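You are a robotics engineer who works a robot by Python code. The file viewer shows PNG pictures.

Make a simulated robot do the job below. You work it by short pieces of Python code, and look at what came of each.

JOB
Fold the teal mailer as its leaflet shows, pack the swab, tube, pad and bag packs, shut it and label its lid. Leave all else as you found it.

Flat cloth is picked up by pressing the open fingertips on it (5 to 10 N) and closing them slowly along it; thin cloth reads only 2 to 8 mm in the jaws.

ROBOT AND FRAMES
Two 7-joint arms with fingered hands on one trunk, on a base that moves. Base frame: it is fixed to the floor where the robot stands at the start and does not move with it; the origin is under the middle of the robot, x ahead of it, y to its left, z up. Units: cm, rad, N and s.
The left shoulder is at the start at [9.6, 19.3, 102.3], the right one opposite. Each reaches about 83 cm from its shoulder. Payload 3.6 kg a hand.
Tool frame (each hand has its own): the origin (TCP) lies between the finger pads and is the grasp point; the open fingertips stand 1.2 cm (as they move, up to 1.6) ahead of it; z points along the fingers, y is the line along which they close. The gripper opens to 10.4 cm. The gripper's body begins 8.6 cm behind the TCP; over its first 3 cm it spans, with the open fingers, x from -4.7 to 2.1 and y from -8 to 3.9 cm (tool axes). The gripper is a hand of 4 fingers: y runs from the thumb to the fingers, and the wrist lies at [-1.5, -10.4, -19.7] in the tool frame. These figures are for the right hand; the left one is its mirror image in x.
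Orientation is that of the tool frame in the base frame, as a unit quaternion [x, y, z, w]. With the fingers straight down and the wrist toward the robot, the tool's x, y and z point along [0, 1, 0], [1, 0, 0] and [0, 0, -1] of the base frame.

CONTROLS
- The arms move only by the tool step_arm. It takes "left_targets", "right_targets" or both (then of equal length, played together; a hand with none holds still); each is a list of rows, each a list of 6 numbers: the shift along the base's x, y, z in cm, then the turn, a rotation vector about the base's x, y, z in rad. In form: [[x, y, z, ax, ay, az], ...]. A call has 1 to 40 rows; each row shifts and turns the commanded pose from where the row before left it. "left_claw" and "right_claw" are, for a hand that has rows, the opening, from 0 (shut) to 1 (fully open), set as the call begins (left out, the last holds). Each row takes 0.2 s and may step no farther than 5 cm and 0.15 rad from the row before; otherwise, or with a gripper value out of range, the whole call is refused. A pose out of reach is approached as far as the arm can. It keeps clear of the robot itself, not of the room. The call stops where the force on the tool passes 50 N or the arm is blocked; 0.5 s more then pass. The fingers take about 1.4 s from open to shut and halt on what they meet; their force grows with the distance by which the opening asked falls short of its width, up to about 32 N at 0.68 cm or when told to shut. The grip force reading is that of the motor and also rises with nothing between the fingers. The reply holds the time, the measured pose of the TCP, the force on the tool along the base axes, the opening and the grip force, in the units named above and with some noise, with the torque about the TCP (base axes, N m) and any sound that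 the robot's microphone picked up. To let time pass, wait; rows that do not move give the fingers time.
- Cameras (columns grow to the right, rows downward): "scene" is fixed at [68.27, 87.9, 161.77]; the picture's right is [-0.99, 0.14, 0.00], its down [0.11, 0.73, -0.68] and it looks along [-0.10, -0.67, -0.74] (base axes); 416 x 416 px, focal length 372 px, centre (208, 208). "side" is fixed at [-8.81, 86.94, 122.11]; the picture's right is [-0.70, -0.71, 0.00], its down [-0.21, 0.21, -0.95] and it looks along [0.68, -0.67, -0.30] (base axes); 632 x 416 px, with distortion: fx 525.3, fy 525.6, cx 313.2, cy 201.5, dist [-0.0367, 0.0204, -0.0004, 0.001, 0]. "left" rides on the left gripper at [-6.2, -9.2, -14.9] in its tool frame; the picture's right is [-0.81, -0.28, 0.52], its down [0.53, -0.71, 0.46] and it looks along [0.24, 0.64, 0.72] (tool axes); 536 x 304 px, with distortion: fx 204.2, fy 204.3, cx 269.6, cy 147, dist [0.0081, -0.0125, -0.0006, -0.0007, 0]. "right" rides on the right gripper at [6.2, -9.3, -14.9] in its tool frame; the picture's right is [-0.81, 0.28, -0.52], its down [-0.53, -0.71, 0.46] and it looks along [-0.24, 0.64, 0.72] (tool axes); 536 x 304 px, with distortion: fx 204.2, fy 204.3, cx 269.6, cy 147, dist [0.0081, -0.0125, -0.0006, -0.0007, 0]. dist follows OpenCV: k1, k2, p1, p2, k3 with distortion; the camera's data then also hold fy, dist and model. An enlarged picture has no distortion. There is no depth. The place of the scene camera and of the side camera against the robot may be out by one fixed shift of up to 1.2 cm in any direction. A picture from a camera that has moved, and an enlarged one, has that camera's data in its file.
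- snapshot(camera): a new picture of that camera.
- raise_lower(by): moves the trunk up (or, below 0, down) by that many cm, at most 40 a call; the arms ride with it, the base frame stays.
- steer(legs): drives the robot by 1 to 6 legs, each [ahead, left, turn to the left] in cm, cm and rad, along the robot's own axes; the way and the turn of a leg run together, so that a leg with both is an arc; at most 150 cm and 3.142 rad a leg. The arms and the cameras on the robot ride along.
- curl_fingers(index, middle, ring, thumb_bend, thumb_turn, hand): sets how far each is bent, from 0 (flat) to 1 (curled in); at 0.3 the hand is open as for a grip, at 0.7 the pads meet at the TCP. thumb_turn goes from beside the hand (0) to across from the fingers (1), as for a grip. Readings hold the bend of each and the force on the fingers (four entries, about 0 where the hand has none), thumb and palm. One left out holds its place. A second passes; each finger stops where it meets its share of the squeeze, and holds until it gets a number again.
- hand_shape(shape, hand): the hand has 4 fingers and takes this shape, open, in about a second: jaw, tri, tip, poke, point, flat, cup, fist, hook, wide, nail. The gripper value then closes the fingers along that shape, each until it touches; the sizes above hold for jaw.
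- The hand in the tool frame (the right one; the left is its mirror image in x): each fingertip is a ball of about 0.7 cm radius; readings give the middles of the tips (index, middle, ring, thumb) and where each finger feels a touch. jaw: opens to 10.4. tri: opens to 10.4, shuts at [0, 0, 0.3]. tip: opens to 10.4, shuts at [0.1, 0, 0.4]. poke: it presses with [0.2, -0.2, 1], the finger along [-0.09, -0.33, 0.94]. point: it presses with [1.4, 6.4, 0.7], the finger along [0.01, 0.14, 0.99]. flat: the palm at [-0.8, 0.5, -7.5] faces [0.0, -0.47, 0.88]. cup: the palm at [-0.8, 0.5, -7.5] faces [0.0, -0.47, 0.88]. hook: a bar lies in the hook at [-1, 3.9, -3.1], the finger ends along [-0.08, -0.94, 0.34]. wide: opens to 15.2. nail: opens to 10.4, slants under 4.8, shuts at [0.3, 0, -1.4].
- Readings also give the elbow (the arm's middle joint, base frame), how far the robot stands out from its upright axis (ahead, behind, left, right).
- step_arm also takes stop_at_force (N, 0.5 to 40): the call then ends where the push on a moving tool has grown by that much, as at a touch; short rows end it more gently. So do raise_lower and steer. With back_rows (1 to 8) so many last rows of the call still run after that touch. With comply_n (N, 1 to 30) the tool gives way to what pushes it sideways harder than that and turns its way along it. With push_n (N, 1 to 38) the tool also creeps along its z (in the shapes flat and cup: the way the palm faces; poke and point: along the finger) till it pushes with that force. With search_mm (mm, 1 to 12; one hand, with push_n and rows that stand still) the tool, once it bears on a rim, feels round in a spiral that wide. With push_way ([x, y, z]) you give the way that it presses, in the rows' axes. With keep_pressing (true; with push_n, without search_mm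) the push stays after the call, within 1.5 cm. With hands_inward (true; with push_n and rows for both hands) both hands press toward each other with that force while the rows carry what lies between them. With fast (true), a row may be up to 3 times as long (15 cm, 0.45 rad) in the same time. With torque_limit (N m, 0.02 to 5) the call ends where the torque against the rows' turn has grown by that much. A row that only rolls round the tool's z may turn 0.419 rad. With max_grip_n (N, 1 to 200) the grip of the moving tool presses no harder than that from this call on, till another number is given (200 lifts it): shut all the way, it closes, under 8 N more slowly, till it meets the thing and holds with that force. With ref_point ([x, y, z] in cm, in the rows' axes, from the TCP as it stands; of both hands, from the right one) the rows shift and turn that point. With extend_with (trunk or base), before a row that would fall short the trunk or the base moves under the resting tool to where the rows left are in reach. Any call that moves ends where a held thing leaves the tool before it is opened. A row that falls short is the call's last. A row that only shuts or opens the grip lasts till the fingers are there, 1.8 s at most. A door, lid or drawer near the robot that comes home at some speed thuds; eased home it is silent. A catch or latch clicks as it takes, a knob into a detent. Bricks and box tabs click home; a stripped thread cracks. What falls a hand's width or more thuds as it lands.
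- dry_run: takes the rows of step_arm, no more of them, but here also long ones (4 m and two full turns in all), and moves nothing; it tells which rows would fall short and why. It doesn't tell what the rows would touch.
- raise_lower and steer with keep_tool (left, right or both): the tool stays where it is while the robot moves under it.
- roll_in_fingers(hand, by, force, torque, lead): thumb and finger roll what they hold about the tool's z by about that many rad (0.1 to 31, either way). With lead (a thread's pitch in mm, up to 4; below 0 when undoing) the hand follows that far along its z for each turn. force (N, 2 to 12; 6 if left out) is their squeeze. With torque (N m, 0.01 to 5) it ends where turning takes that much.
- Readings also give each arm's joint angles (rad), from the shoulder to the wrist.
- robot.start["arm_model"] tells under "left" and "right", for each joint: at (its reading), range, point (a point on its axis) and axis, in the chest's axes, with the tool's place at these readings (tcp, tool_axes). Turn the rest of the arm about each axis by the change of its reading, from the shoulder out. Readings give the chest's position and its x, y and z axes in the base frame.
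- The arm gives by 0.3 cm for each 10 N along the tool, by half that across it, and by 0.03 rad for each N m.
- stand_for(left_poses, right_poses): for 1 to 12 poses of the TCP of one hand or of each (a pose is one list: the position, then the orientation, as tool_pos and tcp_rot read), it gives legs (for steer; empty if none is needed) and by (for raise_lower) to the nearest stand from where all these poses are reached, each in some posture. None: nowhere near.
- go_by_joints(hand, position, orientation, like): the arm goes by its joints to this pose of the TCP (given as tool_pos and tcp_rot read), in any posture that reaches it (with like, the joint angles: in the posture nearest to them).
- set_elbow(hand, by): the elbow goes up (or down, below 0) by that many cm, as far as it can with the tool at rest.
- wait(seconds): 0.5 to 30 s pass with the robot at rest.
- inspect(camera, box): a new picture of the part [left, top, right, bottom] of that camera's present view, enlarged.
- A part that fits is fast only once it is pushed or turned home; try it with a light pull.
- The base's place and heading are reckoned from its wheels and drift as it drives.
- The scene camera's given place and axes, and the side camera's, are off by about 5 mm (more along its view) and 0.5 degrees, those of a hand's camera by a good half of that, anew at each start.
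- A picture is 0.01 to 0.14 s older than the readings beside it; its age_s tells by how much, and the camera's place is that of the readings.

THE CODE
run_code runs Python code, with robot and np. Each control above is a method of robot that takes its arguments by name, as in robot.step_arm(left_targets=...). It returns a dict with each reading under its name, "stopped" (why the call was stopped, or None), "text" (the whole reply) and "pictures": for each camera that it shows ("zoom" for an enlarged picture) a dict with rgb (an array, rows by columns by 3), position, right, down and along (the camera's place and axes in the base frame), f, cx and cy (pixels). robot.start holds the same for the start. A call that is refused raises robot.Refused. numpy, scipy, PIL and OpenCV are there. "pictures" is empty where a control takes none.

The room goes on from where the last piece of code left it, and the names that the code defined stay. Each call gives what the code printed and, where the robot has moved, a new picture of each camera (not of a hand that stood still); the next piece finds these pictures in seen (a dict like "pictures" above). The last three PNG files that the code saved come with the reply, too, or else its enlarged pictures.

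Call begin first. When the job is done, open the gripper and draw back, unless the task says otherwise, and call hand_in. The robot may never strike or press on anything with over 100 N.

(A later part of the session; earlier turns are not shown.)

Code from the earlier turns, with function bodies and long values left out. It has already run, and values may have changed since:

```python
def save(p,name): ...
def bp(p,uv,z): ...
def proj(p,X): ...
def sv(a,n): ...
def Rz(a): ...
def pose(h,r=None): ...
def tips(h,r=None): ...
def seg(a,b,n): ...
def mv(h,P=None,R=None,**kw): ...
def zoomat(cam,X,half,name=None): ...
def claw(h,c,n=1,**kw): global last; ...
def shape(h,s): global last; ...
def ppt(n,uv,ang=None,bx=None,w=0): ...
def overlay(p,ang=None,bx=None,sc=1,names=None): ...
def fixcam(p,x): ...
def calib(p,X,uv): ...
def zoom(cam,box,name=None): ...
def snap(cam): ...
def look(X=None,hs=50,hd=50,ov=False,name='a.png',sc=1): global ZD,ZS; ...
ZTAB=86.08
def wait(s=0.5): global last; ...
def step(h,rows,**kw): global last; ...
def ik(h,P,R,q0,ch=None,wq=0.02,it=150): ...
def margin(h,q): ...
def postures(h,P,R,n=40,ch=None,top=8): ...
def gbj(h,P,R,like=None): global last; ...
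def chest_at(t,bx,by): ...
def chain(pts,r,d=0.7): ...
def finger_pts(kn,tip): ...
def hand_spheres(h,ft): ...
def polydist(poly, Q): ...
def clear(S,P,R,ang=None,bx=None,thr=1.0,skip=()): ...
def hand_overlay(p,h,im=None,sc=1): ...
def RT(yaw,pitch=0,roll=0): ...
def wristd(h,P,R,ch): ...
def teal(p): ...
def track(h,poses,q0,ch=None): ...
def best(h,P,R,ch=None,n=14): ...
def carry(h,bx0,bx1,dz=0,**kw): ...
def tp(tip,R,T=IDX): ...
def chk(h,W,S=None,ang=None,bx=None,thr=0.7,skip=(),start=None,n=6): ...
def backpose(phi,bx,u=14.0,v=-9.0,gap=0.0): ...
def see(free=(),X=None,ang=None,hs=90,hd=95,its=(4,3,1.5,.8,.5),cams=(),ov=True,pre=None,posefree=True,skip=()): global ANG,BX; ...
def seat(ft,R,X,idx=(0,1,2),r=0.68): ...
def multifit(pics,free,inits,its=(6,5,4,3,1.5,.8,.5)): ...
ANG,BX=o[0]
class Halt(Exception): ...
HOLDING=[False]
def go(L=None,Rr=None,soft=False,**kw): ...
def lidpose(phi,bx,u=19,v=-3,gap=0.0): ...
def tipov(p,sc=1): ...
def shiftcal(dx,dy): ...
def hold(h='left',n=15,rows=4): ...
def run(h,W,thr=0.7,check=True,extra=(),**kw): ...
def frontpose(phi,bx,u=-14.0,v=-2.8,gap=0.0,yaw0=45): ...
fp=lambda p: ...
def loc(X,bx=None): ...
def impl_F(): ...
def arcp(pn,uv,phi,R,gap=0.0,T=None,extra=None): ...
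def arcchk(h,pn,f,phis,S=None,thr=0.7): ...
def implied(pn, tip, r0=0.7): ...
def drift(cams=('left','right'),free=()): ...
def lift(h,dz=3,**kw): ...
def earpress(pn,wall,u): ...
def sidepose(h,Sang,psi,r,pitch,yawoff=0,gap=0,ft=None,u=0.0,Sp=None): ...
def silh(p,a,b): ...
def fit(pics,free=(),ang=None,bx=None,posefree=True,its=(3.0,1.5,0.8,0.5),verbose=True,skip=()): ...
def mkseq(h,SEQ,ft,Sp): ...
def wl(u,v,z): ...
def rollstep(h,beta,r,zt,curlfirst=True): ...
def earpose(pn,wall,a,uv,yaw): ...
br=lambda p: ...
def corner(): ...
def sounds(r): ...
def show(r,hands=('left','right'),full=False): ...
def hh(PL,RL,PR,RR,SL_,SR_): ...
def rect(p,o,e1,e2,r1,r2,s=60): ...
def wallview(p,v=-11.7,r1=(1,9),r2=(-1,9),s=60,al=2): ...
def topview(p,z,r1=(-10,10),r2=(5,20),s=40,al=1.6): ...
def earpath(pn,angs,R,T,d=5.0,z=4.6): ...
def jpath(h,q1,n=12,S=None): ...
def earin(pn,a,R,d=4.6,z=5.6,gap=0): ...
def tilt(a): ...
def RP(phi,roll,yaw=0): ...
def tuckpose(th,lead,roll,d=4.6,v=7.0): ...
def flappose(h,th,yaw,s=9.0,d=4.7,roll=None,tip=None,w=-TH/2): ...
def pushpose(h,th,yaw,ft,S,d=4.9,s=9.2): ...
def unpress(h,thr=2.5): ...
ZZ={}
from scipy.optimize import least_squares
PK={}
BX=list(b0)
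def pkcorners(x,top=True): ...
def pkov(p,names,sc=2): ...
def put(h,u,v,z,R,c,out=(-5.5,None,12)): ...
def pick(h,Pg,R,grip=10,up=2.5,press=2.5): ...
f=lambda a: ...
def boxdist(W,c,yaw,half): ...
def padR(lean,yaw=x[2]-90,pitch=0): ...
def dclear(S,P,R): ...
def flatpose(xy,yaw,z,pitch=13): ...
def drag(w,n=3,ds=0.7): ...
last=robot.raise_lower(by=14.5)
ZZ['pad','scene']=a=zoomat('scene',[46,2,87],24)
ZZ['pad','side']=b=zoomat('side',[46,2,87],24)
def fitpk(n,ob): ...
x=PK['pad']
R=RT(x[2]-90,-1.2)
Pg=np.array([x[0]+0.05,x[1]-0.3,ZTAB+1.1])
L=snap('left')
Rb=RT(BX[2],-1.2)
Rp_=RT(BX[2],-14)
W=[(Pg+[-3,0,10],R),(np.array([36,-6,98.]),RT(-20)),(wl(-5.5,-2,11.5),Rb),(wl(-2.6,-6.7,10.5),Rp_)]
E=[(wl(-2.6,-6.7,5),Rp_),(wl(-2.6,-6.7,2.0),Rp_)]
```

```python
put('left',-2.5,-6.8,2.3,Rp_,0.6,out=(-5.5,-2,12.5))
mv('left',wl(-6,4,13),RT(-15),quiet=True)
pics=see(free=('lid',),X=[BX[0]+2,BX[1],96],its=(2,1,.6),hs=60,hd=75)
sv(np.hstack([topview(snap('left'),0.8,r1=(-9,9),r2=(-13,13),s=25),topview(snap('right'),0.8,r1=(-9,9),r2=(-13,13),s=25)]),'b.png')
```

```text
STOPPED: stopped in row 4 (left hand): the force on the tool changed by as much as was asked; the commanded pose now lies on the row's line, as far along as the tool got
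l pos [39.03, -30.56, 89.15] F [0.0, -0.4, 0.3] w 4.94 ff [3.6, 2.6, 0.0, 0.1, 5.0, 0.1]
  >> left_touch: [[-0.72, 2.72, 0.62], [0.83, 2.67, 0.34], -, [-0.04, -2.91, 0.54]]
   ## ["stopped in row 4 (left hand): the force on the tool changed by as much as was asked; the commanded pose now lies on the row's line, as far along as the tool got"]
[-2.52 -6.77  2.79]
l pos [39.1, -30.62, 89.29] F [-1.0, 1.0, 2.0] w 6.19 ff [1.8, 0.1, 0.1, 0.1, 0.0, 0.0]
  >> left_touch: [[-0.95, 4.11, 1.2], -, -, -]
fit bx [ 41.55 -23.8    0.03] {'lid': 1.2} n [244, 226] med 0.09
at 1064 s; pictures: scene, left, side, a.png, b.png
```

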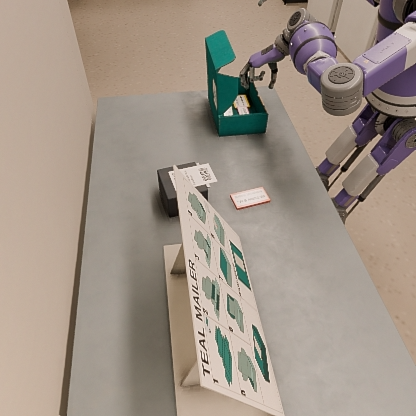

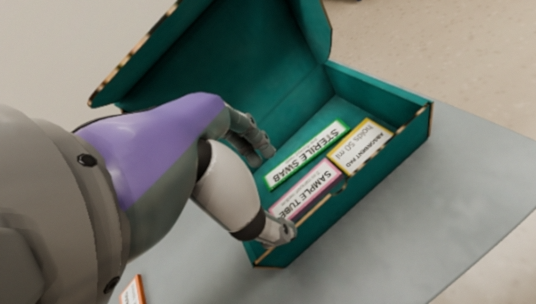

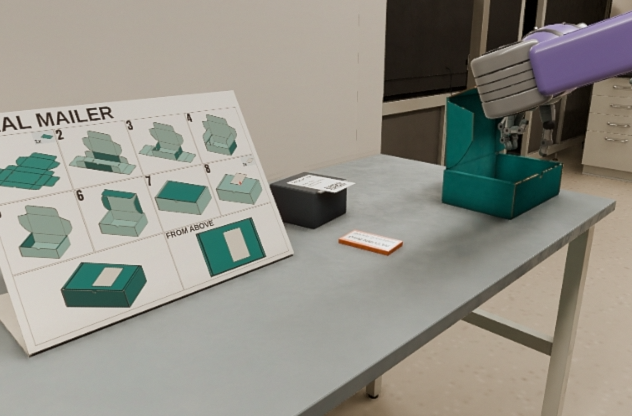

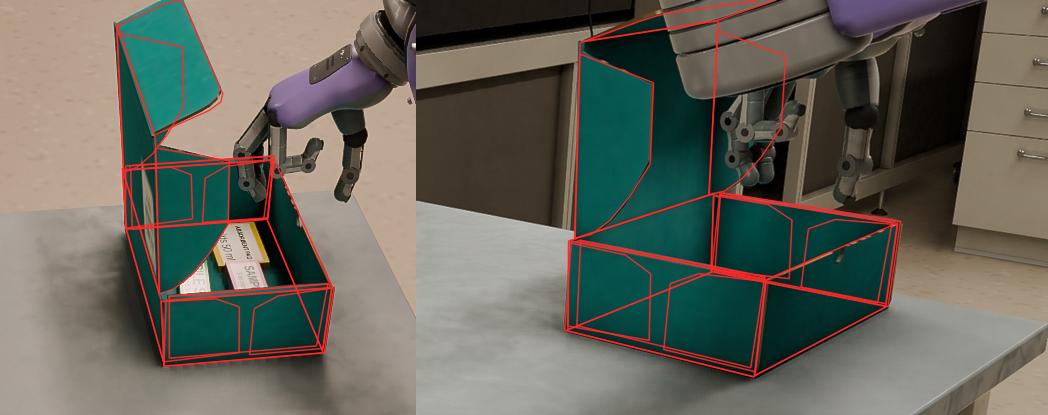

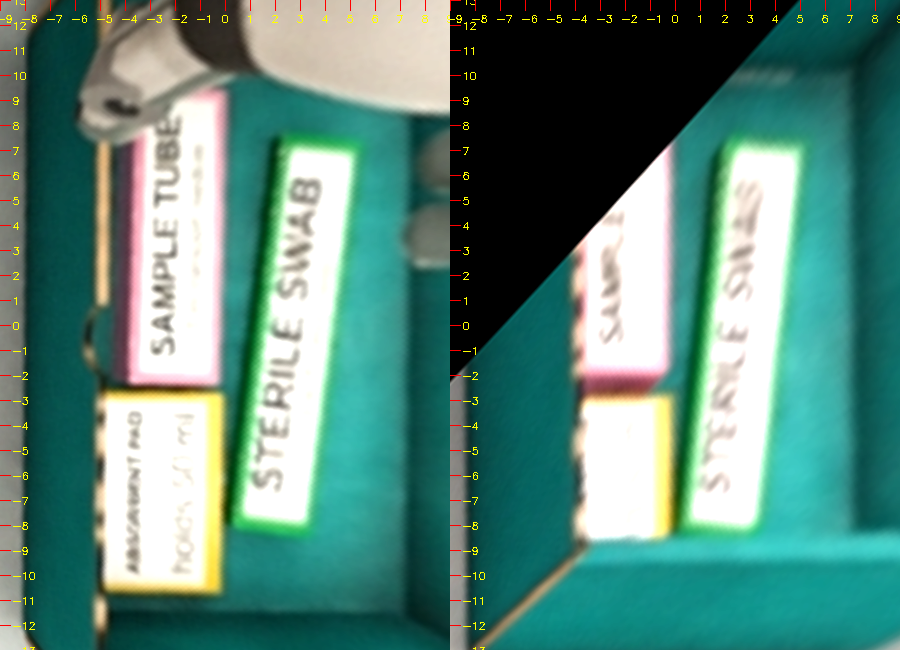

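```python
x=PK['bag']; R=RT(x[2]-90,-1.2); Pg=np.array([x[0]+0.05,x[1]-0.3,ZTAB+1.1])
claw('left',0.75,1); S=hand_spheres('left',last['left_fingertips']); print(dclear(S,Pg,R))
Rb=RT(BX[2],-1.2); Rp_=RT(BX[2],5)
W=[(Pg+[-3,-2,10],R),(np.array([36,-4,98.]),RT(-25)),(wl(-5.5,0,11.5),Rb),(wl(1.5,-3.8,10.5),Rp_)]
E=[(wl(2.4,-3.8,6),Rp_),(wl(2.4,-3.8,2.3),Rp_)]
run('left',[(np.array([36,-4,99.]),RT(-35)),(Pg+[-3,0,10],R),(Pg+[0,0,3.5],R)],extra=[(Pg,R)]+W+E,quiet=True)
L=snap('left'); sv(pkov(L,['bag']),'b.png')
pick('left',Pg,R,grip=6,up=1.5,press=3)
wait(1.5); show(last,['left'])
look([x[0],x[1],89],hs=30,hd=36)
```

```text
[(np.float64(4.6), 'palm'), (np.float64(4.9), 'ring')]
 seg 0 {}
 seg 1 {}
 seg 2 {}
tips z-table [0.76 0.78 6.77 1.05]
l pos [45.73, 17.85, 87.27] F [-0.4, -0.7, 2.1] w 5.12 ff [4.1, 2.8, 0.0, 0.0, 5.8, 0.1]
  >> left_touch: [[-1.05, 2.82, 0.64], [0.9, 2.74, 0.39], -, [0.07, -2.89, 0.4]]
tips z-table [0.71 0.73 7.79 0.91]
l pos [45.72, 17.88, 88.64] F [-1.0, -0.2, -0.5] w 5.05 ff [2.6, 2.8, 0.1, 0.0, 5.1, 0.0]
  >> left_touch: [[-0.79, 2.57, 0.4], [0.87, 2.71, 0.35], -, [-0.01, -2.94, 0.52]]
mean [-0.12, 0.13, -0.06]
l pos [45.71, 17.86, 88.61] F [-0.1, 0.8, 0.7] w 5.05 ff [2.7, 2.8, 0.0, 0.0, 5.1, 0.1]
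  >> left_touch: [[-0.84, 2.58, 0.39], [0.87, 2.68, 0.42], -, [-0.02, -2.87, 0.49]]
at 1077 s; pictures: scene, left, side, b.png, a.png
```

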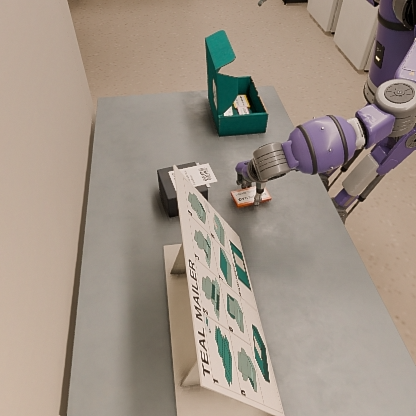

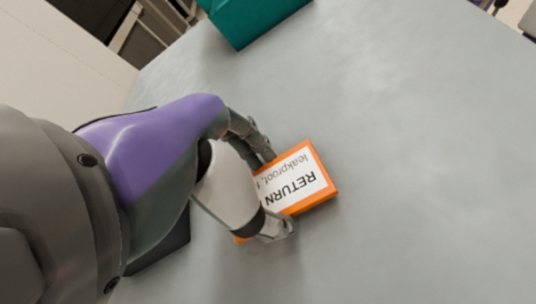

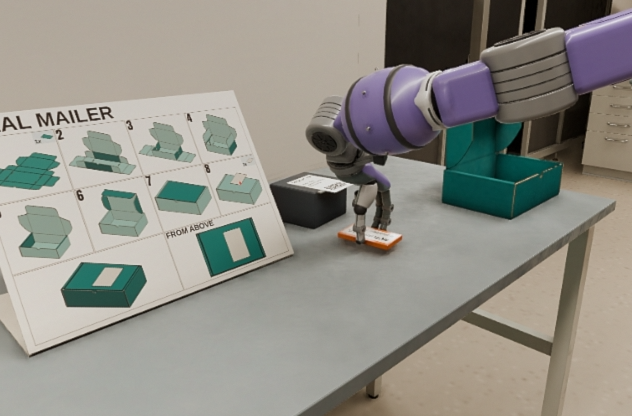

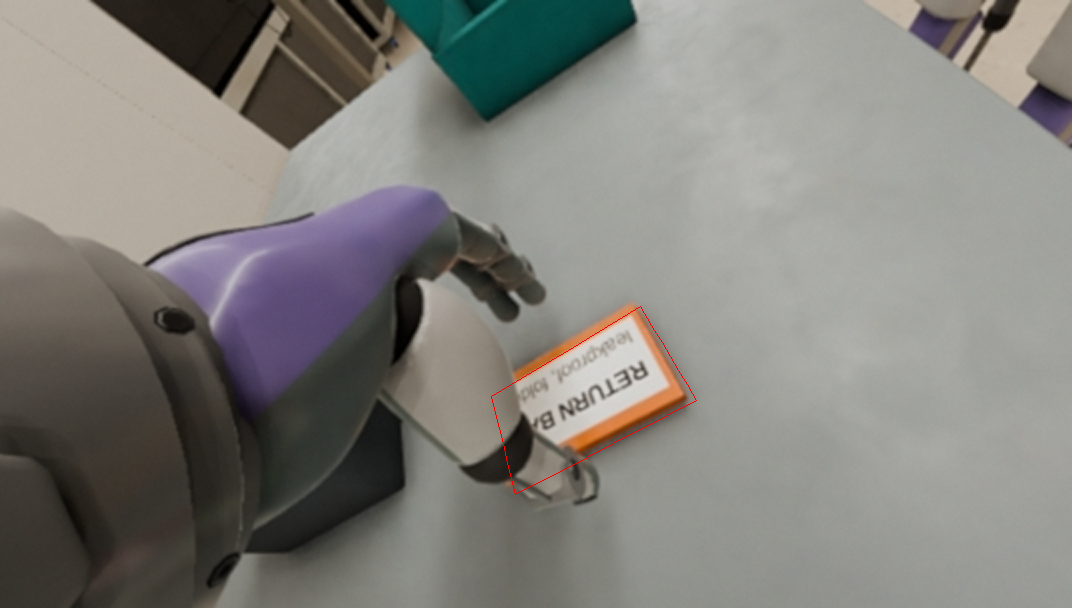

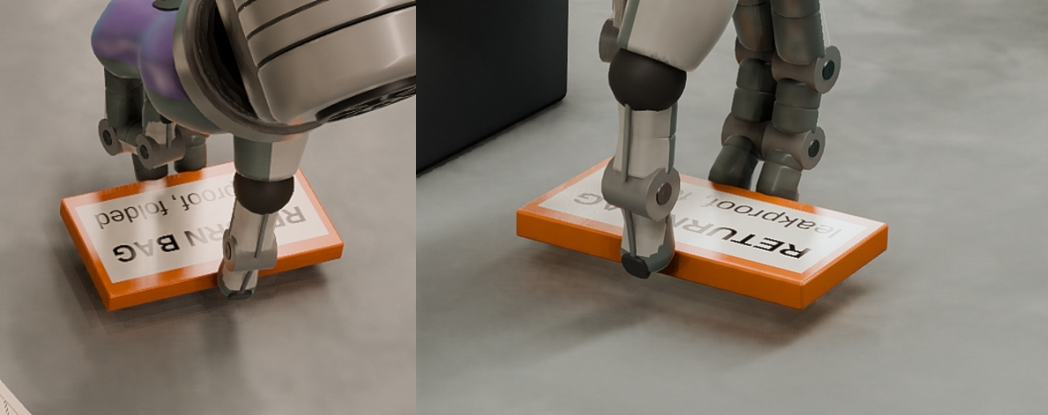

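```python
E=[(wl(2.2,-4.0,6),Rp_),(wl(2.2,-4.0,2.3),Rp_)]
chk('left',W+E,thr=1.2)
run('left',W,check=False,extra=E,ds=2.5)
put('left',2.2,-4.0,2.1,Rp_,0.6,out=(-5.5,-2,12.5))
mv('left',wl(-6,4,13),RT(-15),quiet=True)
pics=see(free=('lid','Dl','Dr','T'),X=[BX[0]+2,BX[1],98],its=(2,1,.6),hs=60,hd=75)
sv(np.hstack([topview(snap('left'),1.2,r1=(-9,9),r2=(-13,13),s=25),topview(snap('right'),1.2,r1=(-9,9),r2=(-13,13),s=25)]),'b.png')
```

```text
seg 0 {}
 seg 1 {}
 seg 2 {}
 seg 3 {}
 seg 4 {'middle-lid': 0.8, 'index-lid': 1.0, 'middle-B': 1.1}
 seg 5 {'index-B': 0.8, 'index-lid': 0.9, 'middle-B': 0.6, 'middle-lid': 0.7, 'thumb-floor': 0.9}
STOPPED: stopped in row 16 (left hand): the held thing left the tool; the commanded pose is now the measured one
l pos [36.13, -6.38, 97.86] F [0.2, 0.2, -0.8] w 2.79 ff [0.1, 0.0, 0.0, 0.0, 0.0, 0.1]
   ## ['stopped in row 16 (left hand): the held thing left the tool; the commanded pose is now the measured one']
Traceback (most recent call last):
  File "code53", line 11, in run
    return path(h,W,**kw)
  File "code9", line 38, in path
    return go(**{('L' if h=='left' else 'Rr'):W},**kw)
  File "code47", line 29, in go
    return _go(L,Rr,**kw)
  File "code47", line 22, in go
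    if bad or (r['stopped'] and not SOFT[0]): raise Halt(r['stopped'] or 'short')
                                              ^^^^^^^^^^^^^^^^^^^^^^^^^^^^^^^^^^^
Halt: stopped in row 16 (left hand): the held thing left the tool; the commanded pose is now the measured one
at 1081 s; pictures: scene, left, side
```

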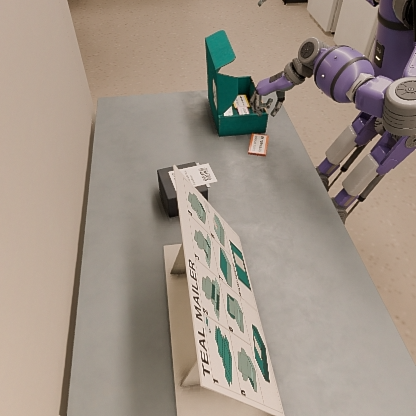

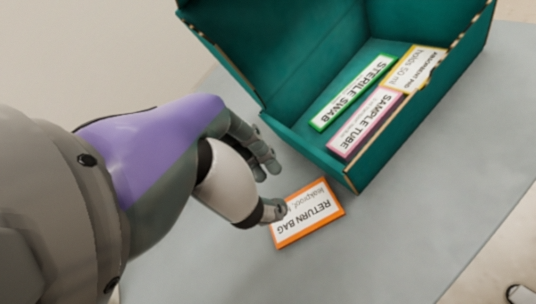

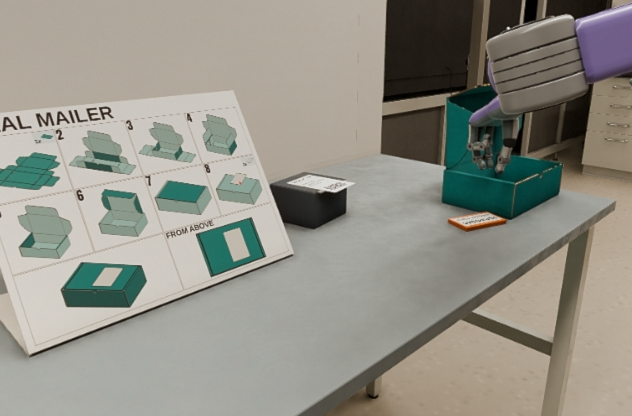

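```python
HOLDING[0]=False
mv('left',np.array([38,12,103.]),RT(-35),quiet=True); claw('left',0.72,2)
pics=see(free=('lid',),X=[BX[0]+2,BX[1],98],its=(2,1,.6),hs=60,hd=75,ov=False)
ZZ['bag','scene']=a=zoomat('scene',[37,-5,87],24); ZZ['bag','side']=b=zoomat('side',[37,-5,87],24)
sv(np.hstack([a['rgb'][:412],b['rgb'][:412]]),'a.png')
```

```text
fit bx [ 41.64 -23.92  -0.39] {'lid': 1.3} n [224, 236] med 0.09
at 1084 s; pictures: scene, left, side, a.png
```

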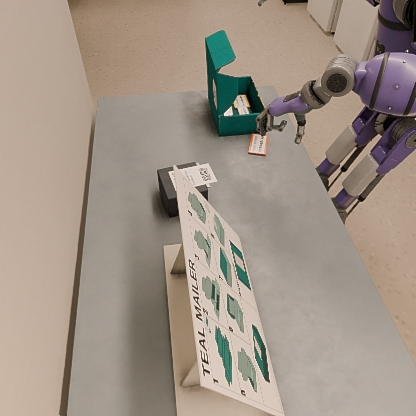

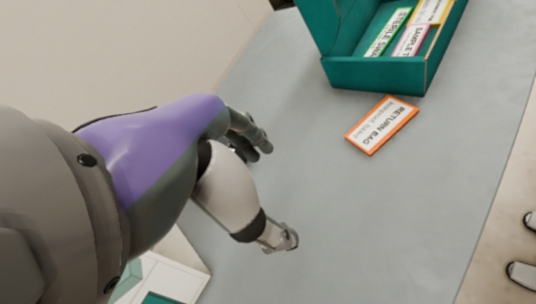

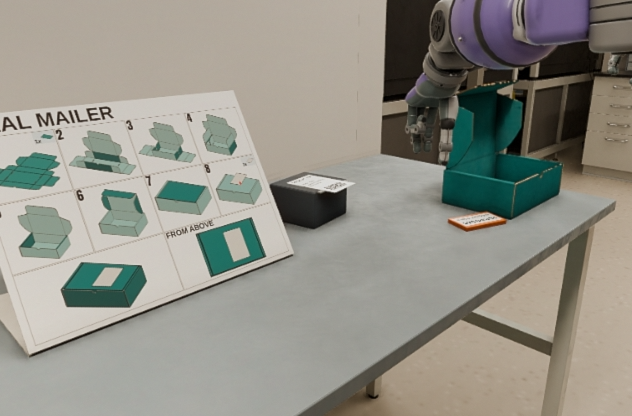

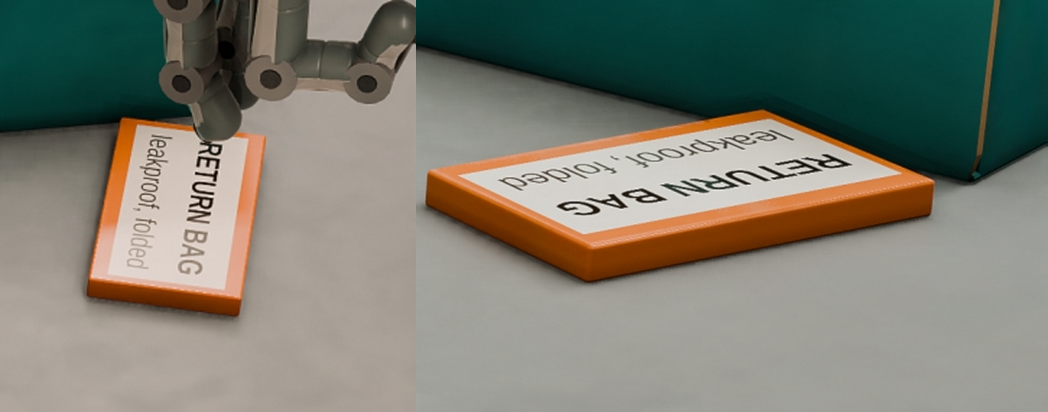

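```python
fitpk('bag',{'scene':([(121,117),(266,136),(241,298),(88,279)],[None,None,(239,316),(87,297)]),'side':([(764-416,110),(935-416,181),(587-416,250),(427-416,171)],[None,(931-416,214),(587-416,282),(426-416,205)])})
x=PK['bag']; yaw=x[2]+90 if x[2]<0 else x[2]-90; R=RT(yaw,2.0); Pg=np.array([x[0]+0.1,x[1]-0.3,ZTAB+1.1])
run('left',[(Pg+[0,1,11],R),(Pg+[0,0,3.5],R)],thr=1.5,extra=[(Pg,R)],quiet=True); chk('left',[(Pg,R)],thr=1.5)
pick('left',Pg,R,grip=6,up=1.2,press=5)
wait(3); show(last,['left'])
look([x[0],x[1],89],hs=30,hd=36)
```

```text
bag [37.53 -5.15 70.11  9.99  5.55  0.84] rms 0.03
 seg 0 {}
 seg 1 {}
 seg 0 {'index-TABLE': 0.1, 'middle-TABLE': 0.2, 'thumb-TABLE': -0.0}
tips z-table [0.87 0.89 6.61 0.72]
l pos [37.81, -5.57, 87.22] F [-1.3, 0.5, 3.7] w 5.06 ff [2.8, 2.2, 0.0, 0.0, 8.8, 0.0]
  >> left_touch: [[-0.8, 2.64, 0.47], [0.9, 2.59, 0.52], -, [-0.12, -3.44, 0.62]]
tips z-table [0.82 0.94 7.72 0.72]
l pos [37.71, -5.38, 88.26] F [0.1, 0.0, 0.1] w 5.08 ff [3.0, 2.3, 0.1, 0.0, 5.5, 0.0]
  >> left_touch: [[-0.78, 2.58, 0.47], [0.95, 2.62, 0.51], -, [-0.02, -2.94, 0.35]]
mean [-0.03, -0.1, 0.51]
l pos [37.71, -5.38, 88.25] F [-0.6, -0.3, 0.7] w 5.08 ff [3.1, 2.5, 0.0, 0.0, 5.6, 0.0]
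  >> left_touch: [[-0.82, 2.55, 0.56], [0.9, 2.61, 0.51], -, [-0.02, -2.85, 0.3]]
at 1097 s; pictures: scene, left, side, a.png
```

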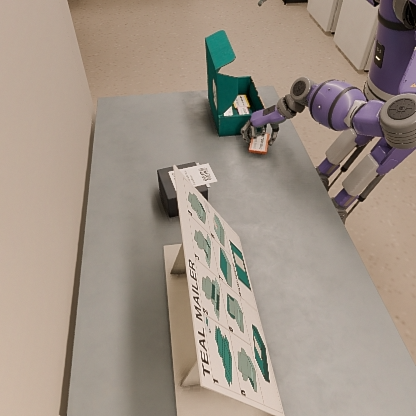

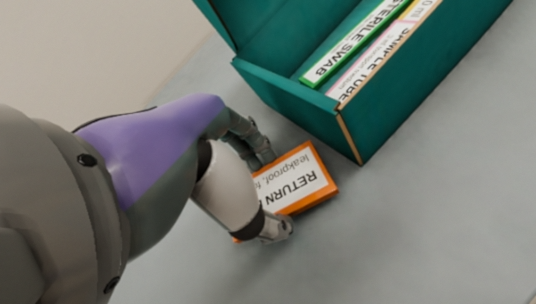

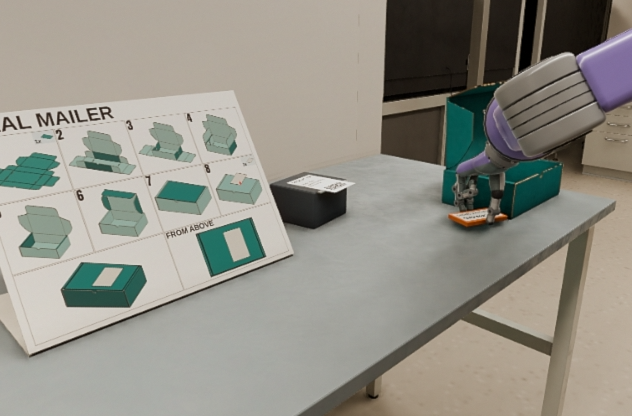

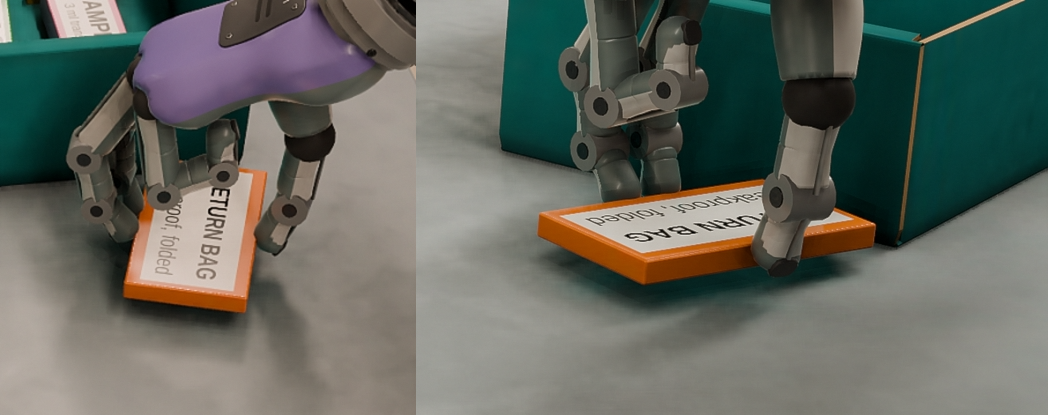

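```python
r=step('left',[[0,0,-0.2,0,0,0]]*7,stop_at_force=2.0); HOLDING[0]=False; claw('left',0.66,4)
P,_=pose('left'); R=RT(yaw,0.6); Pg=np.array([P[0],P[1]+0.2,ZTAB+1.1]); mv('left',Pg+[0,0,1.0],R,quiet=True)
pick('left',Pg,R,grip=6,up=1.2,press=6)
wait(1.5); show(last,['left']); print(last['left_fingertips'])
```

```text
tips z-table [0.78 0.79 6.78 0.76]
l pos [37.67, -5.13, 87.2] F [-0.5, 0.1, 6.1] w 4.99 ff [3.0, 3.6, 0.0, 0.0, 11.3, 0.0]
  >> left_touch: [[-0.81, 2.46, 0.39], [1.0, 2.63, 0.6], -, [-0.23, -3.66, 0.71]]
tips z-table [0.78 0.72 7.51 0.7 ]
l pos [37.62, -5.0, 88.15] F [-0.9, 0.6, -0.7] w 4.94 ff [2.9, 3.2, 0.0, 0.0, 6.0, 0.0]
  >> left_touch: [[-0.89, 2.42, 0.41], [0.95, 2.52, 0.41], -, [-0.03, -3.11, 0.28]]
mean [0.1, -0.23, 0.33]
l pos [37.64, -5.02, 88.14] F [0.3, 0.1, -0.9] w 4.95 ff [3.2, 3.1, 0.0, 0.0, 6.4, 0.1]
  >> left_touch: [[-0.91, 2.55, 0.41], [0.92, 2.5, 0.4], -, [-0.02, -3.14, 0.28]]
[[-0.88, 3.0, 0.38], [0.93, 3.01, 0.43], [2.53, -0.46, -6.49], [-0.05, -3.57, 0.24]]
at 1108 s; pictures: scene, left, side
```

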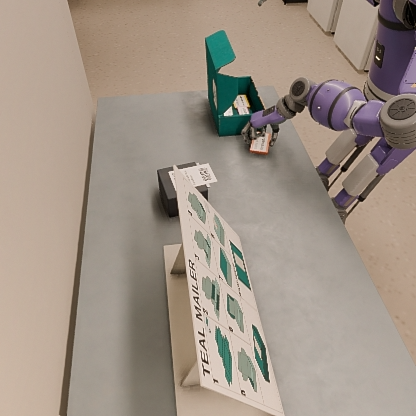

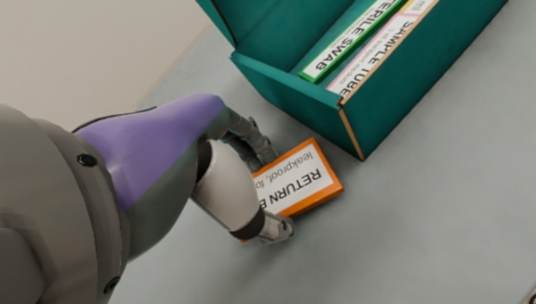

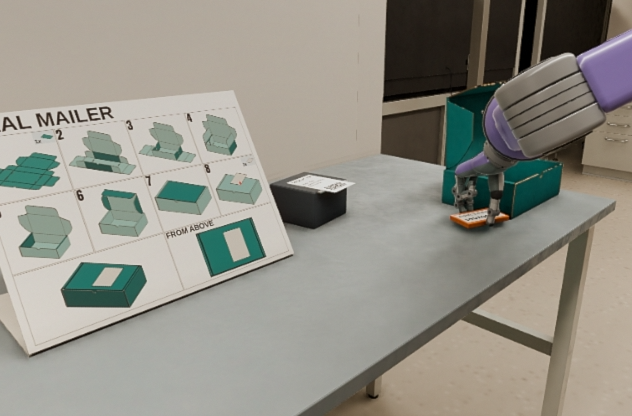

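```python
P,R=pose('left'); Rb=RT(BX[2],0.6); Rp_=RT(BX[2],5)
W=[(P+[-0.5,1.5,0.5],R),(P+[-1.5,1.5,8.5],R),(wl(-5.5,2,10.5),Rb),(wl(1.5,-3.8,9.5),Rp_)]
E=[(wl(2.3,-4.0,6),Rp_),(wl(2.3,-4.0,2.3),Rp_)]
chk('left',W+E,thr=1.2)
run('left',W,check=False,extra=E,ds=1.8,da=0.06)
put('left',2.3,-4.0,2.1,Rp_,0.6,out=(-5.5,-2,12.5))
mv('left',wl(-6,4,13),RT(-15),quiet=True)
pics=see(free=('lid','Dl','Dr','T'),X=[BX[0]+2,BX[1],98],its=(2,1,.6),hs=60,hd=75)
sv(np.hstack([topview(snap('left'),1.2,r1=(-9,9),r2=(-13,13),s=25),topview(snap('right'),1.2,r1=(-9,9),r2=(-13,13),s=25)]),'b.png')
```

```text
seg 0 {'index-TABLE': 1.1, 'middle-TABLE': 1.1, 'thumb-TABLE': 1.2}
 seg 1 {}
 seg 2 {}
 seg 3 {}
 seg 4 {'index-lid': 1.0, 'middle-lid': 0.8, 'middle-B': 1.2}
 seg 5 {'index-B': 0.8, 'index-lid': 0.9, 'middle-B': 0.6, 'middle-lid': 0.7, 'thumb-floor': 1.0}
l pos [43.17, -27.49, 95.82] F [0.4, 0.1, 0.3] w 5.01 ff [3.2, 3.0, 0.0, 0.0, 6.2, 0.0]
  >> left_touch: [[-0.81, 2.49, 0.41], [0.9, 2.52, 0.38], -, [0.08, -3.16, 0.26]]
STOPPED: stopped in row 5 (left hand): the force on the tool changed by as much as was asked; the commanded pose now lies on the row's line, as far along as the tool got
l pos [43.92, -28.26, 88.79] F [0.0, 0.5, -0.3] w 4.9 ff [2.8, 2.7, 0.0, 0.1, 5.9, 0.0]
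  >> left_touch: [[-0.99, 2.51, 0.4], [0.82, 2.55, 0.37], -, [0.04, -3.08, 0.34]]
   ## ["stopped in row 5 (left hand): the force on the tool changed by as much as was asked; the commanded pose now lies on the row's line, as far along as the tool got"]
[ 2.31 -4.32  2.43]
l pos [43.87, -28.25, 88.74] F [-0.3, -0.2, -0.2] w 6.28 ff [0.0, 0.0, 0.0, 0.1, 0.0, 0.0]
fit bx [ 42.02 -23.85   0.75] {'lid': 1.1, 'Dl': 90.8, 'Dr': 86.6, 'T': 66.9} n [245, 227] med 0.08
at 1126 s; pictures: scene, left, side, a.png, b.png
```

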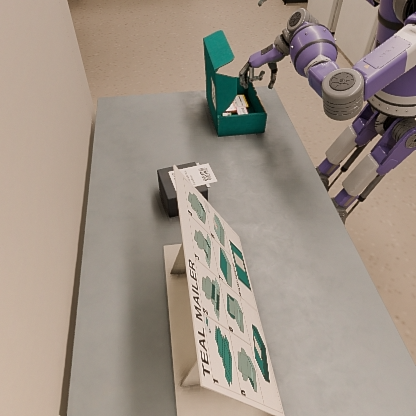

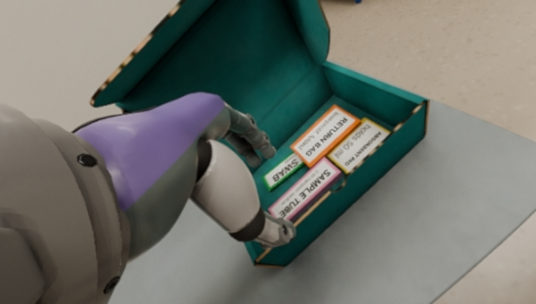

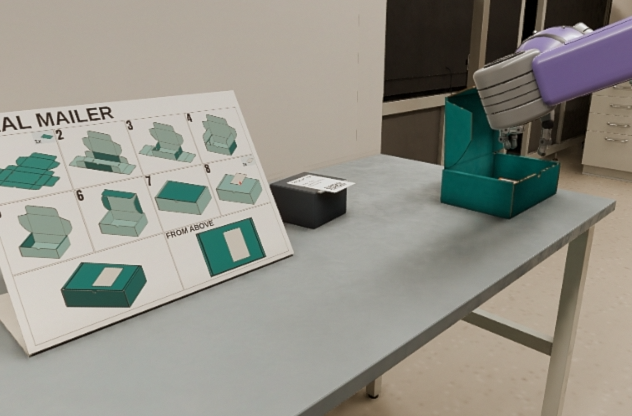

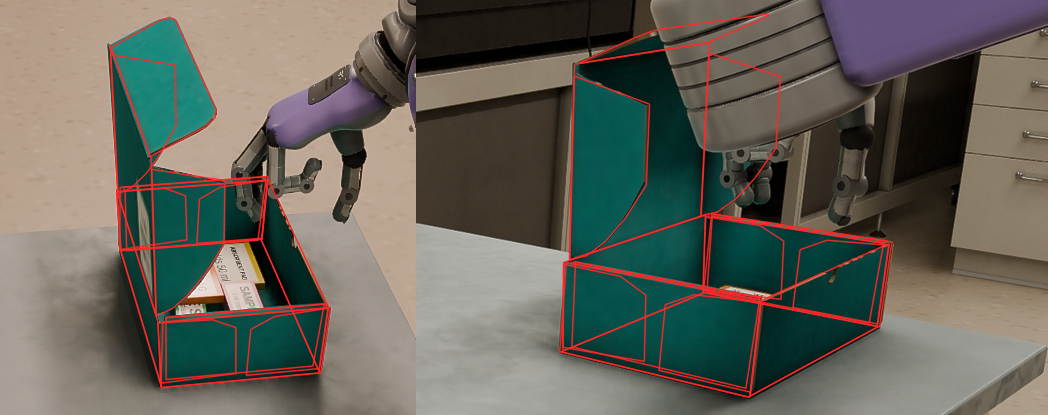

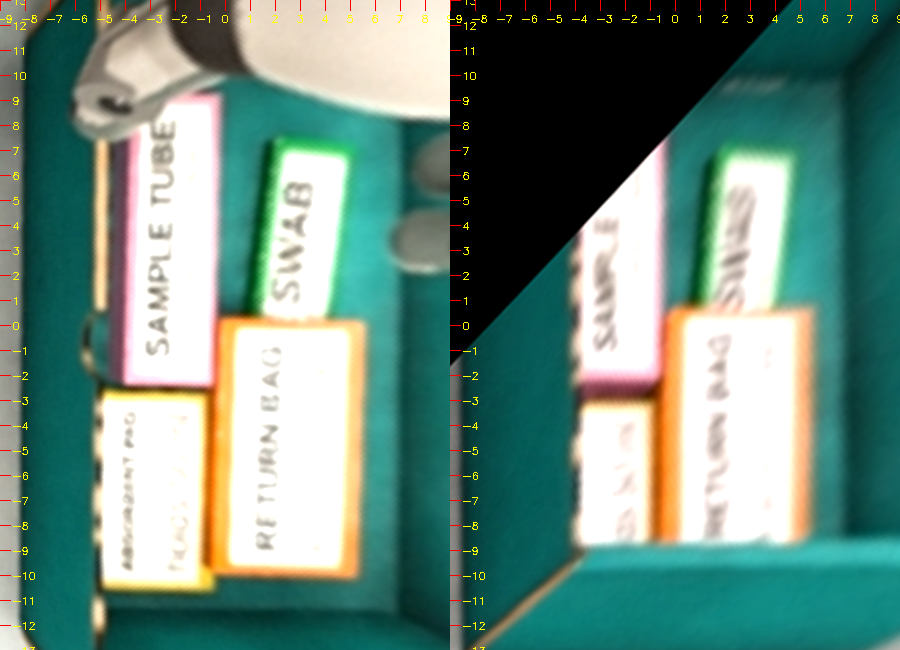

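```python
mv('left',np.array([34,-8,106.]),RT(-20),quiet=True); shape('left','jaw'); claw('left',1.0,1)
shape('right','jaw'); claw('right',1.0,3); FJR=np.array(last['right_fingertips']); SJR=hand_spheres('right',FJR); print(FJR)
pics=see(free=('lid','Dl','Dr','T','B'),X=[BX[0]+2,BX[1],98],its=(2,1,.6),hs=60,hd=75,cams=('left',))
RB=RT(BX[2]+90,30); PB=wl(-1.5,-12.55,7.55+0.7)-RB@FJR[:2].mean(0)
run('right',[(np.array([36,-54,106.]),RT(50,25)),(PB+[0,-1.5,3.5],RB)],thr=1.5,extra=[(PB,RB)]); chk('right',[(PB,RB)],thr=1.5)
for al in (70,50,30,10,0): print(al,clear(SJR,PB,RB,ang={**ANG,'lid':180-al-ANG['B'],'T':95,'Dr':88},thr=0.8,skip=('Sr','Pr','Ir','eFr','eBr')))
print(last['right_joint angles'])
sv(overlay(snap('right'),sc=2),'b.png')
```

```text
[[ 0.55  5.8   0.25]
 [-1.08  5.89  0.39]
 [-2.72  5.98  0.12]
 [-0.02 -6.05  0.17]]
fit bx [ 42.1  -23.94   0.47] {'lid': 0.5, 'Dl': 89.1, 'Dr': 89.6, 'T': 73.2, 'B': 86.5} n [250, 240, 230] med 0.08
 seg 0 {}
 seg 1 {}
r pos [40.4, -43.18, 95.46] F [-0.1, -0.2, -0.6] w 9.9 ff [0.0, 0.0, 0.0, 0.1, 0.0, 0.0]
 seg 0 {'index-Pr': -0.0, 'middle-Pr': -0.2, 'index-Sr': 0.2, 'index-Ir': 0.6, 'middle-Sr': 0.1, 'middle-Ir': 0.5, 'ring-Sr': 0.3, 'ring-Pr': 0.1, 'ring-Ir': 0.7, 'index-eFr': 0.9}
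70 []
50 [('index', 'Dr', 0.7), ('middle', 'Dr', 0.1), ('ring', 'Dr', 0.2)]
30 [('index', 'Dr', 0.3), ('middle', 'Dr', 0.2), ('ring', 'Dr', 0.3)]
10 [('index', 'Dr', 0.4), ('middle', 'lid', 0.8), ('middle', 'Dr', 0.3), ('ring', 'lid', 0.6), ('ring', 'Dr', 0.3)]
0 [('index', 'Dr', 0.8), ('middle', 'lid', 0.7), ('middle', 'Dr', 0.6)]
[1.414, 1.0, -1.508, 1.072, 2.73, -1.367, -1.915]
at 1134 s; pictures: scene, right, left, side, a.png, b.png
```

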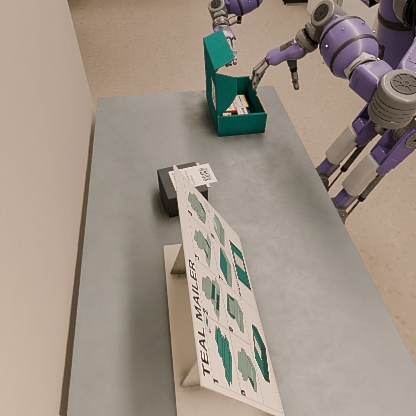

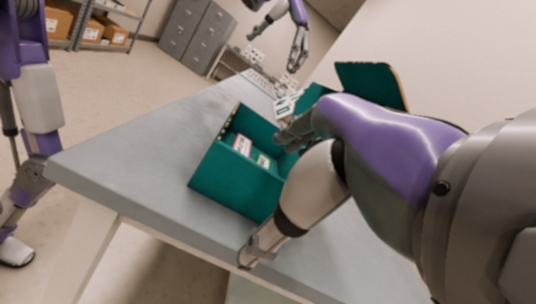

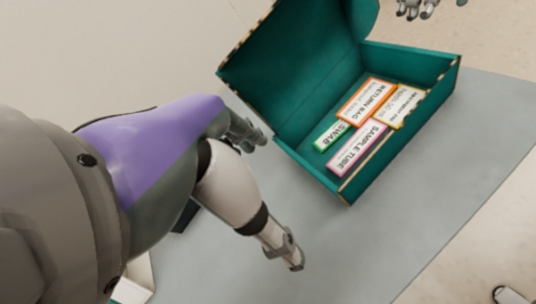

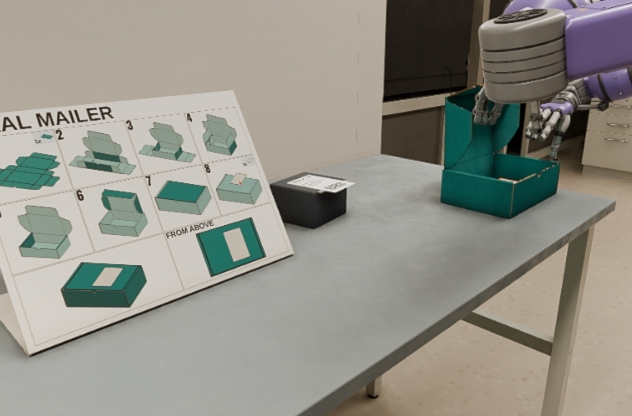

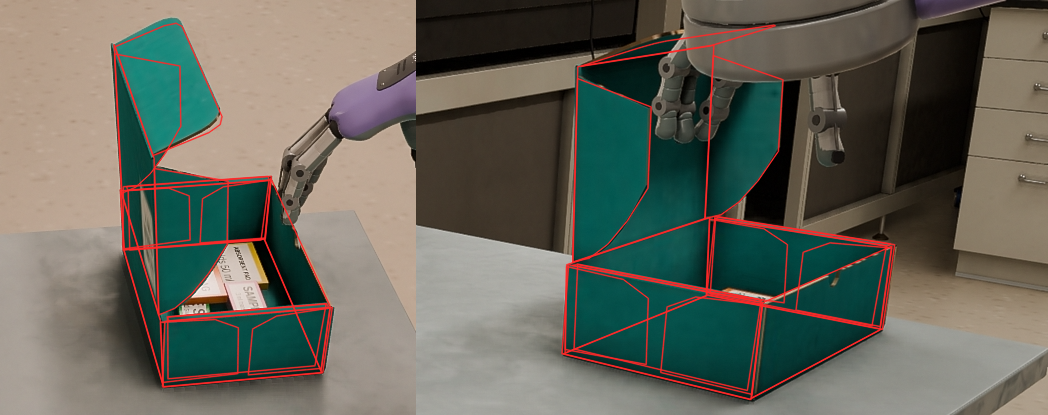

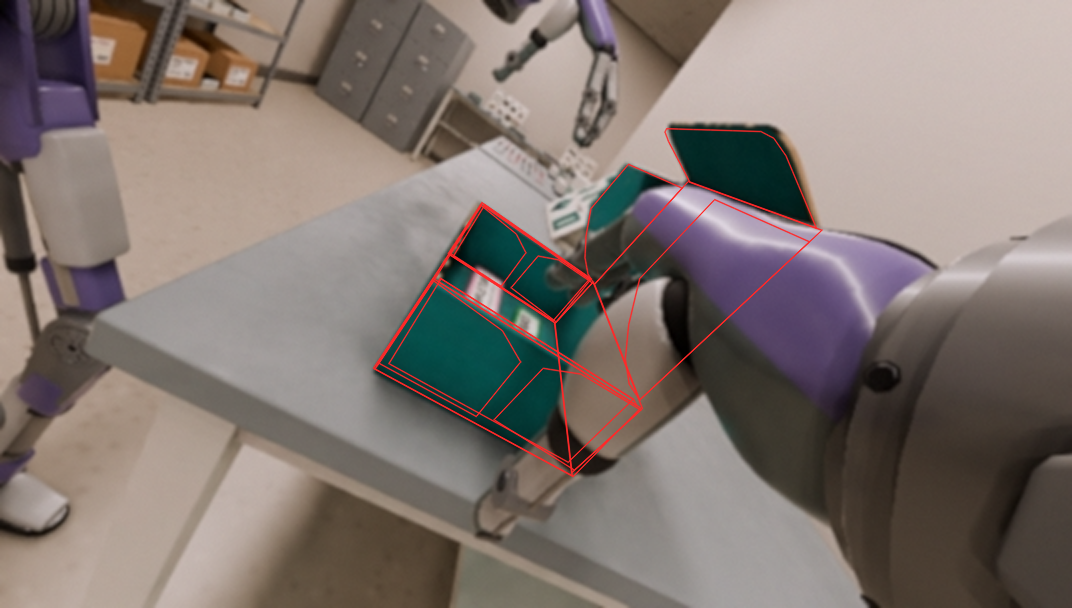

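```python
RB=RT(BX[2]+90,36); PB=wl(-1.5,-12.45,7.55+0.7)-RB@FJR[:2].mean(0)
run('right',[(PB+[0,0,2.5],RB),(PB+[0,0,0.6],RB)],extra=[(PB,RB)],ds=1,stop_at_force=3,quiet=True); print(np.round(loc(tips('right')),2))
r=step('right',[[0,0,-0.2,0,0,0]]*6,stop_at_force=3); show(r,['right']); print(np.round(loc(tips('right')),2))
hold('right',10); hold('right',18); print(np.round(loc(tips('right')),2))
pics=see(free=('lid','B'),X=[BX[0]+2,BX[1],98],its=(2,1,.6),hs=60,hd=75,cams=('left',))
save(zoom('left',[330,0,536,117]),'b.png')
```

```text
seg 0 {}
 seg 1 {'index-Pr': 0.5, 'middle-Pr': 0.4, 'ring-Pr': 0.7}
[[ -2.32 -12.52   8.73]
 [ -0.69 -12.37   8.68]
 [  0.94 -12.54   8.9 ]
 [ -1.73 -22.16   1.84]]
STOPPED: stopped in row 6 (right hand): the force on the tool changed by as much as was asked; the commanded pose now lies on the row's line, as far along as the tool go
r pos [40.54, -41.3, 90.99] F [0.4, -0.2, 1.9] w 9.86 ff [0.4, 1.3, 0.1, 0.0, 0.0, 0.1]
  >> right_touch: [[0.59, 5.48, 0.85], [-1.02, 5.65, 0.78], -, -]
   ## ["stopped in row 6 (right hand): the force on the tool changed by as much as was asked; the commanded pose now lies on the row's line, as far along as the tool got"]
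[[ -2.3  -12.39   7.88]
 [ -0.62 -12.35   7.78]
 [  1.01 -12.52   8.  ]
 [ -1.68 -22.14   0.94]]
r pos [40.58, -41.23, 90.7] F [-1.1, -1.4, 8.7] w 9.78 ff [5.5, 3.2, 0.0, 0.0, 0.1, 0.1]
  >> right_touch: [[0.59, 5.63, 0.66], [-1.18, 5.67, 0.71], -, -]
r pos [40.66, -41.19, 90.42] F [-0.5, -1.5, 17.2] w 9.89 ff [8.2, 7.6, 0.5, 0.0, 0.0, 0.1]
  >> right_touch: [[0.51, 5.68, 0.5], [-1.09, 5.88, 0.7], [-2.68, 5.65, 0.48], -]
[[ -2.24 -12.34   7.55]
 [ -0.52 -12.21   7.64]
 [  0.99 -12.44   7.7 ]
 [ -1.6  -21.92   0.23]]
fit bx [ 42.12 -23.96   0.45] {'lid': -0.4, 'B': 86.9} n [251, 239, 226] med 0.09
at 1141 s; pictures: scene, right, side, a.png, b.png
```

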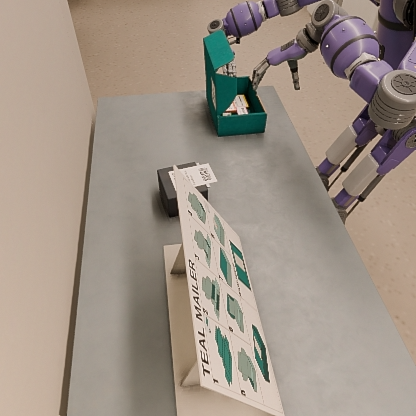

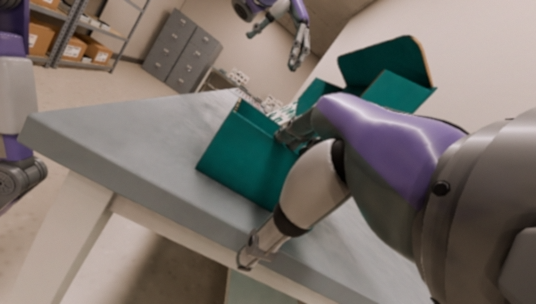

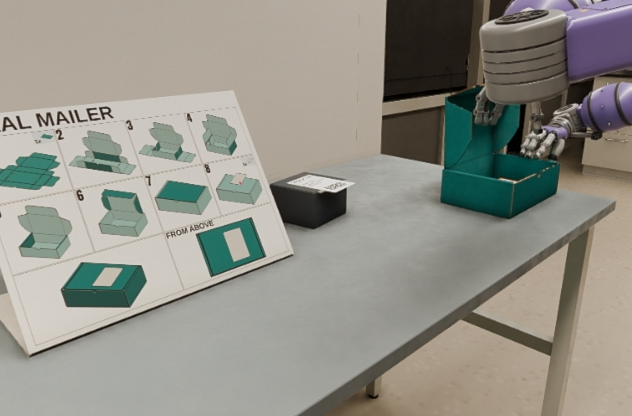

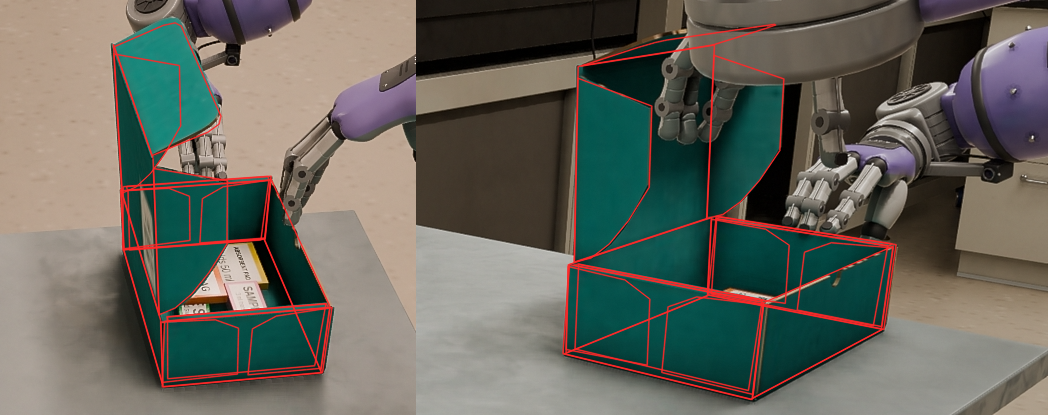

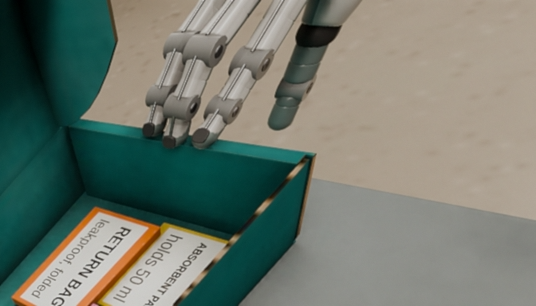

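```python
for i in range(8):
    r=step('right',[[0,0,0.3,0,0,0]]*2)
    if max(r['right_finger forces'][:3])<0.3: break
print(i,np.round(loc(tips('right')),2))
PB=wl(-1.5,-12.95,7.4+0.7)-RB@FJR[:2].mean(0)
mv('right',PB+[0,0,0.4],RB,ds=0.4,quiet=True); print(np.round(loc(tips('right')),2))
r=step('right',[[0,0,-0.2,0,0,0]]*7,stop_at_force=3)
hold('right',9); hold('right',15); print(np.round(loc(tips('right')),2))
pics=see(free=('lid','B'),X=[BX[0]+2,BX[1],98],its=(2,1,.6),hs=60,hd=75,cams=('left',))
save(zoom('left',[360,25,470,88]),'b.png'); save(zoomat('side',wl(-1,-12,8),22),'c.png')
```

```text
3 [[ -2.26 -12.39   8.83]
 [ -0.51 -12.43   8.72]
 [  1.01 -12.64   9.07]
 [ -1.6  -22.09   2.02]]
[[ -2.35 -12.85   8.53]
 [ -0.6  -12.89   8.41]
 [  0.92 -13.1    8.74]
 [ -1.76 -22.55   1.72]]
r pos [40.34, -42.0, 90.59] F [0.7, -0.6, 6.8] w 9.63 ff [1.1, 5.5, 0.0, 0.0, 0.0, 0.1]
  >> right_touch: [[0.61, 5.93, 0.76], [-1.19, 5.97, 0.9], -, -]
r pos [40.43, -41.88, 90.52] F [-0.7, -1.7, 16.0] w 9.64 ff [7.4, 9.0, 0.1, 0.0, 0.0, 0.1]
  >> right_touch: [[0.88, 5.99, 0.9], [-1.12, 6.17, 0.94], -, -]
[[ -2.42 -13.33   7.17]
 [ -0.72 -12.85   7.61]
 [  0.82 -13.28   7.75]
 [ -1.8  -22.51   0.41]]
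fit bx [ 42.12 -23.95   0.46] {'lid': -0.2, 'B': 86.8} n [251, 237, 229] med 0.09
at 1151 s; pictures: scene, right, side, a.png, b.png, c.png
```

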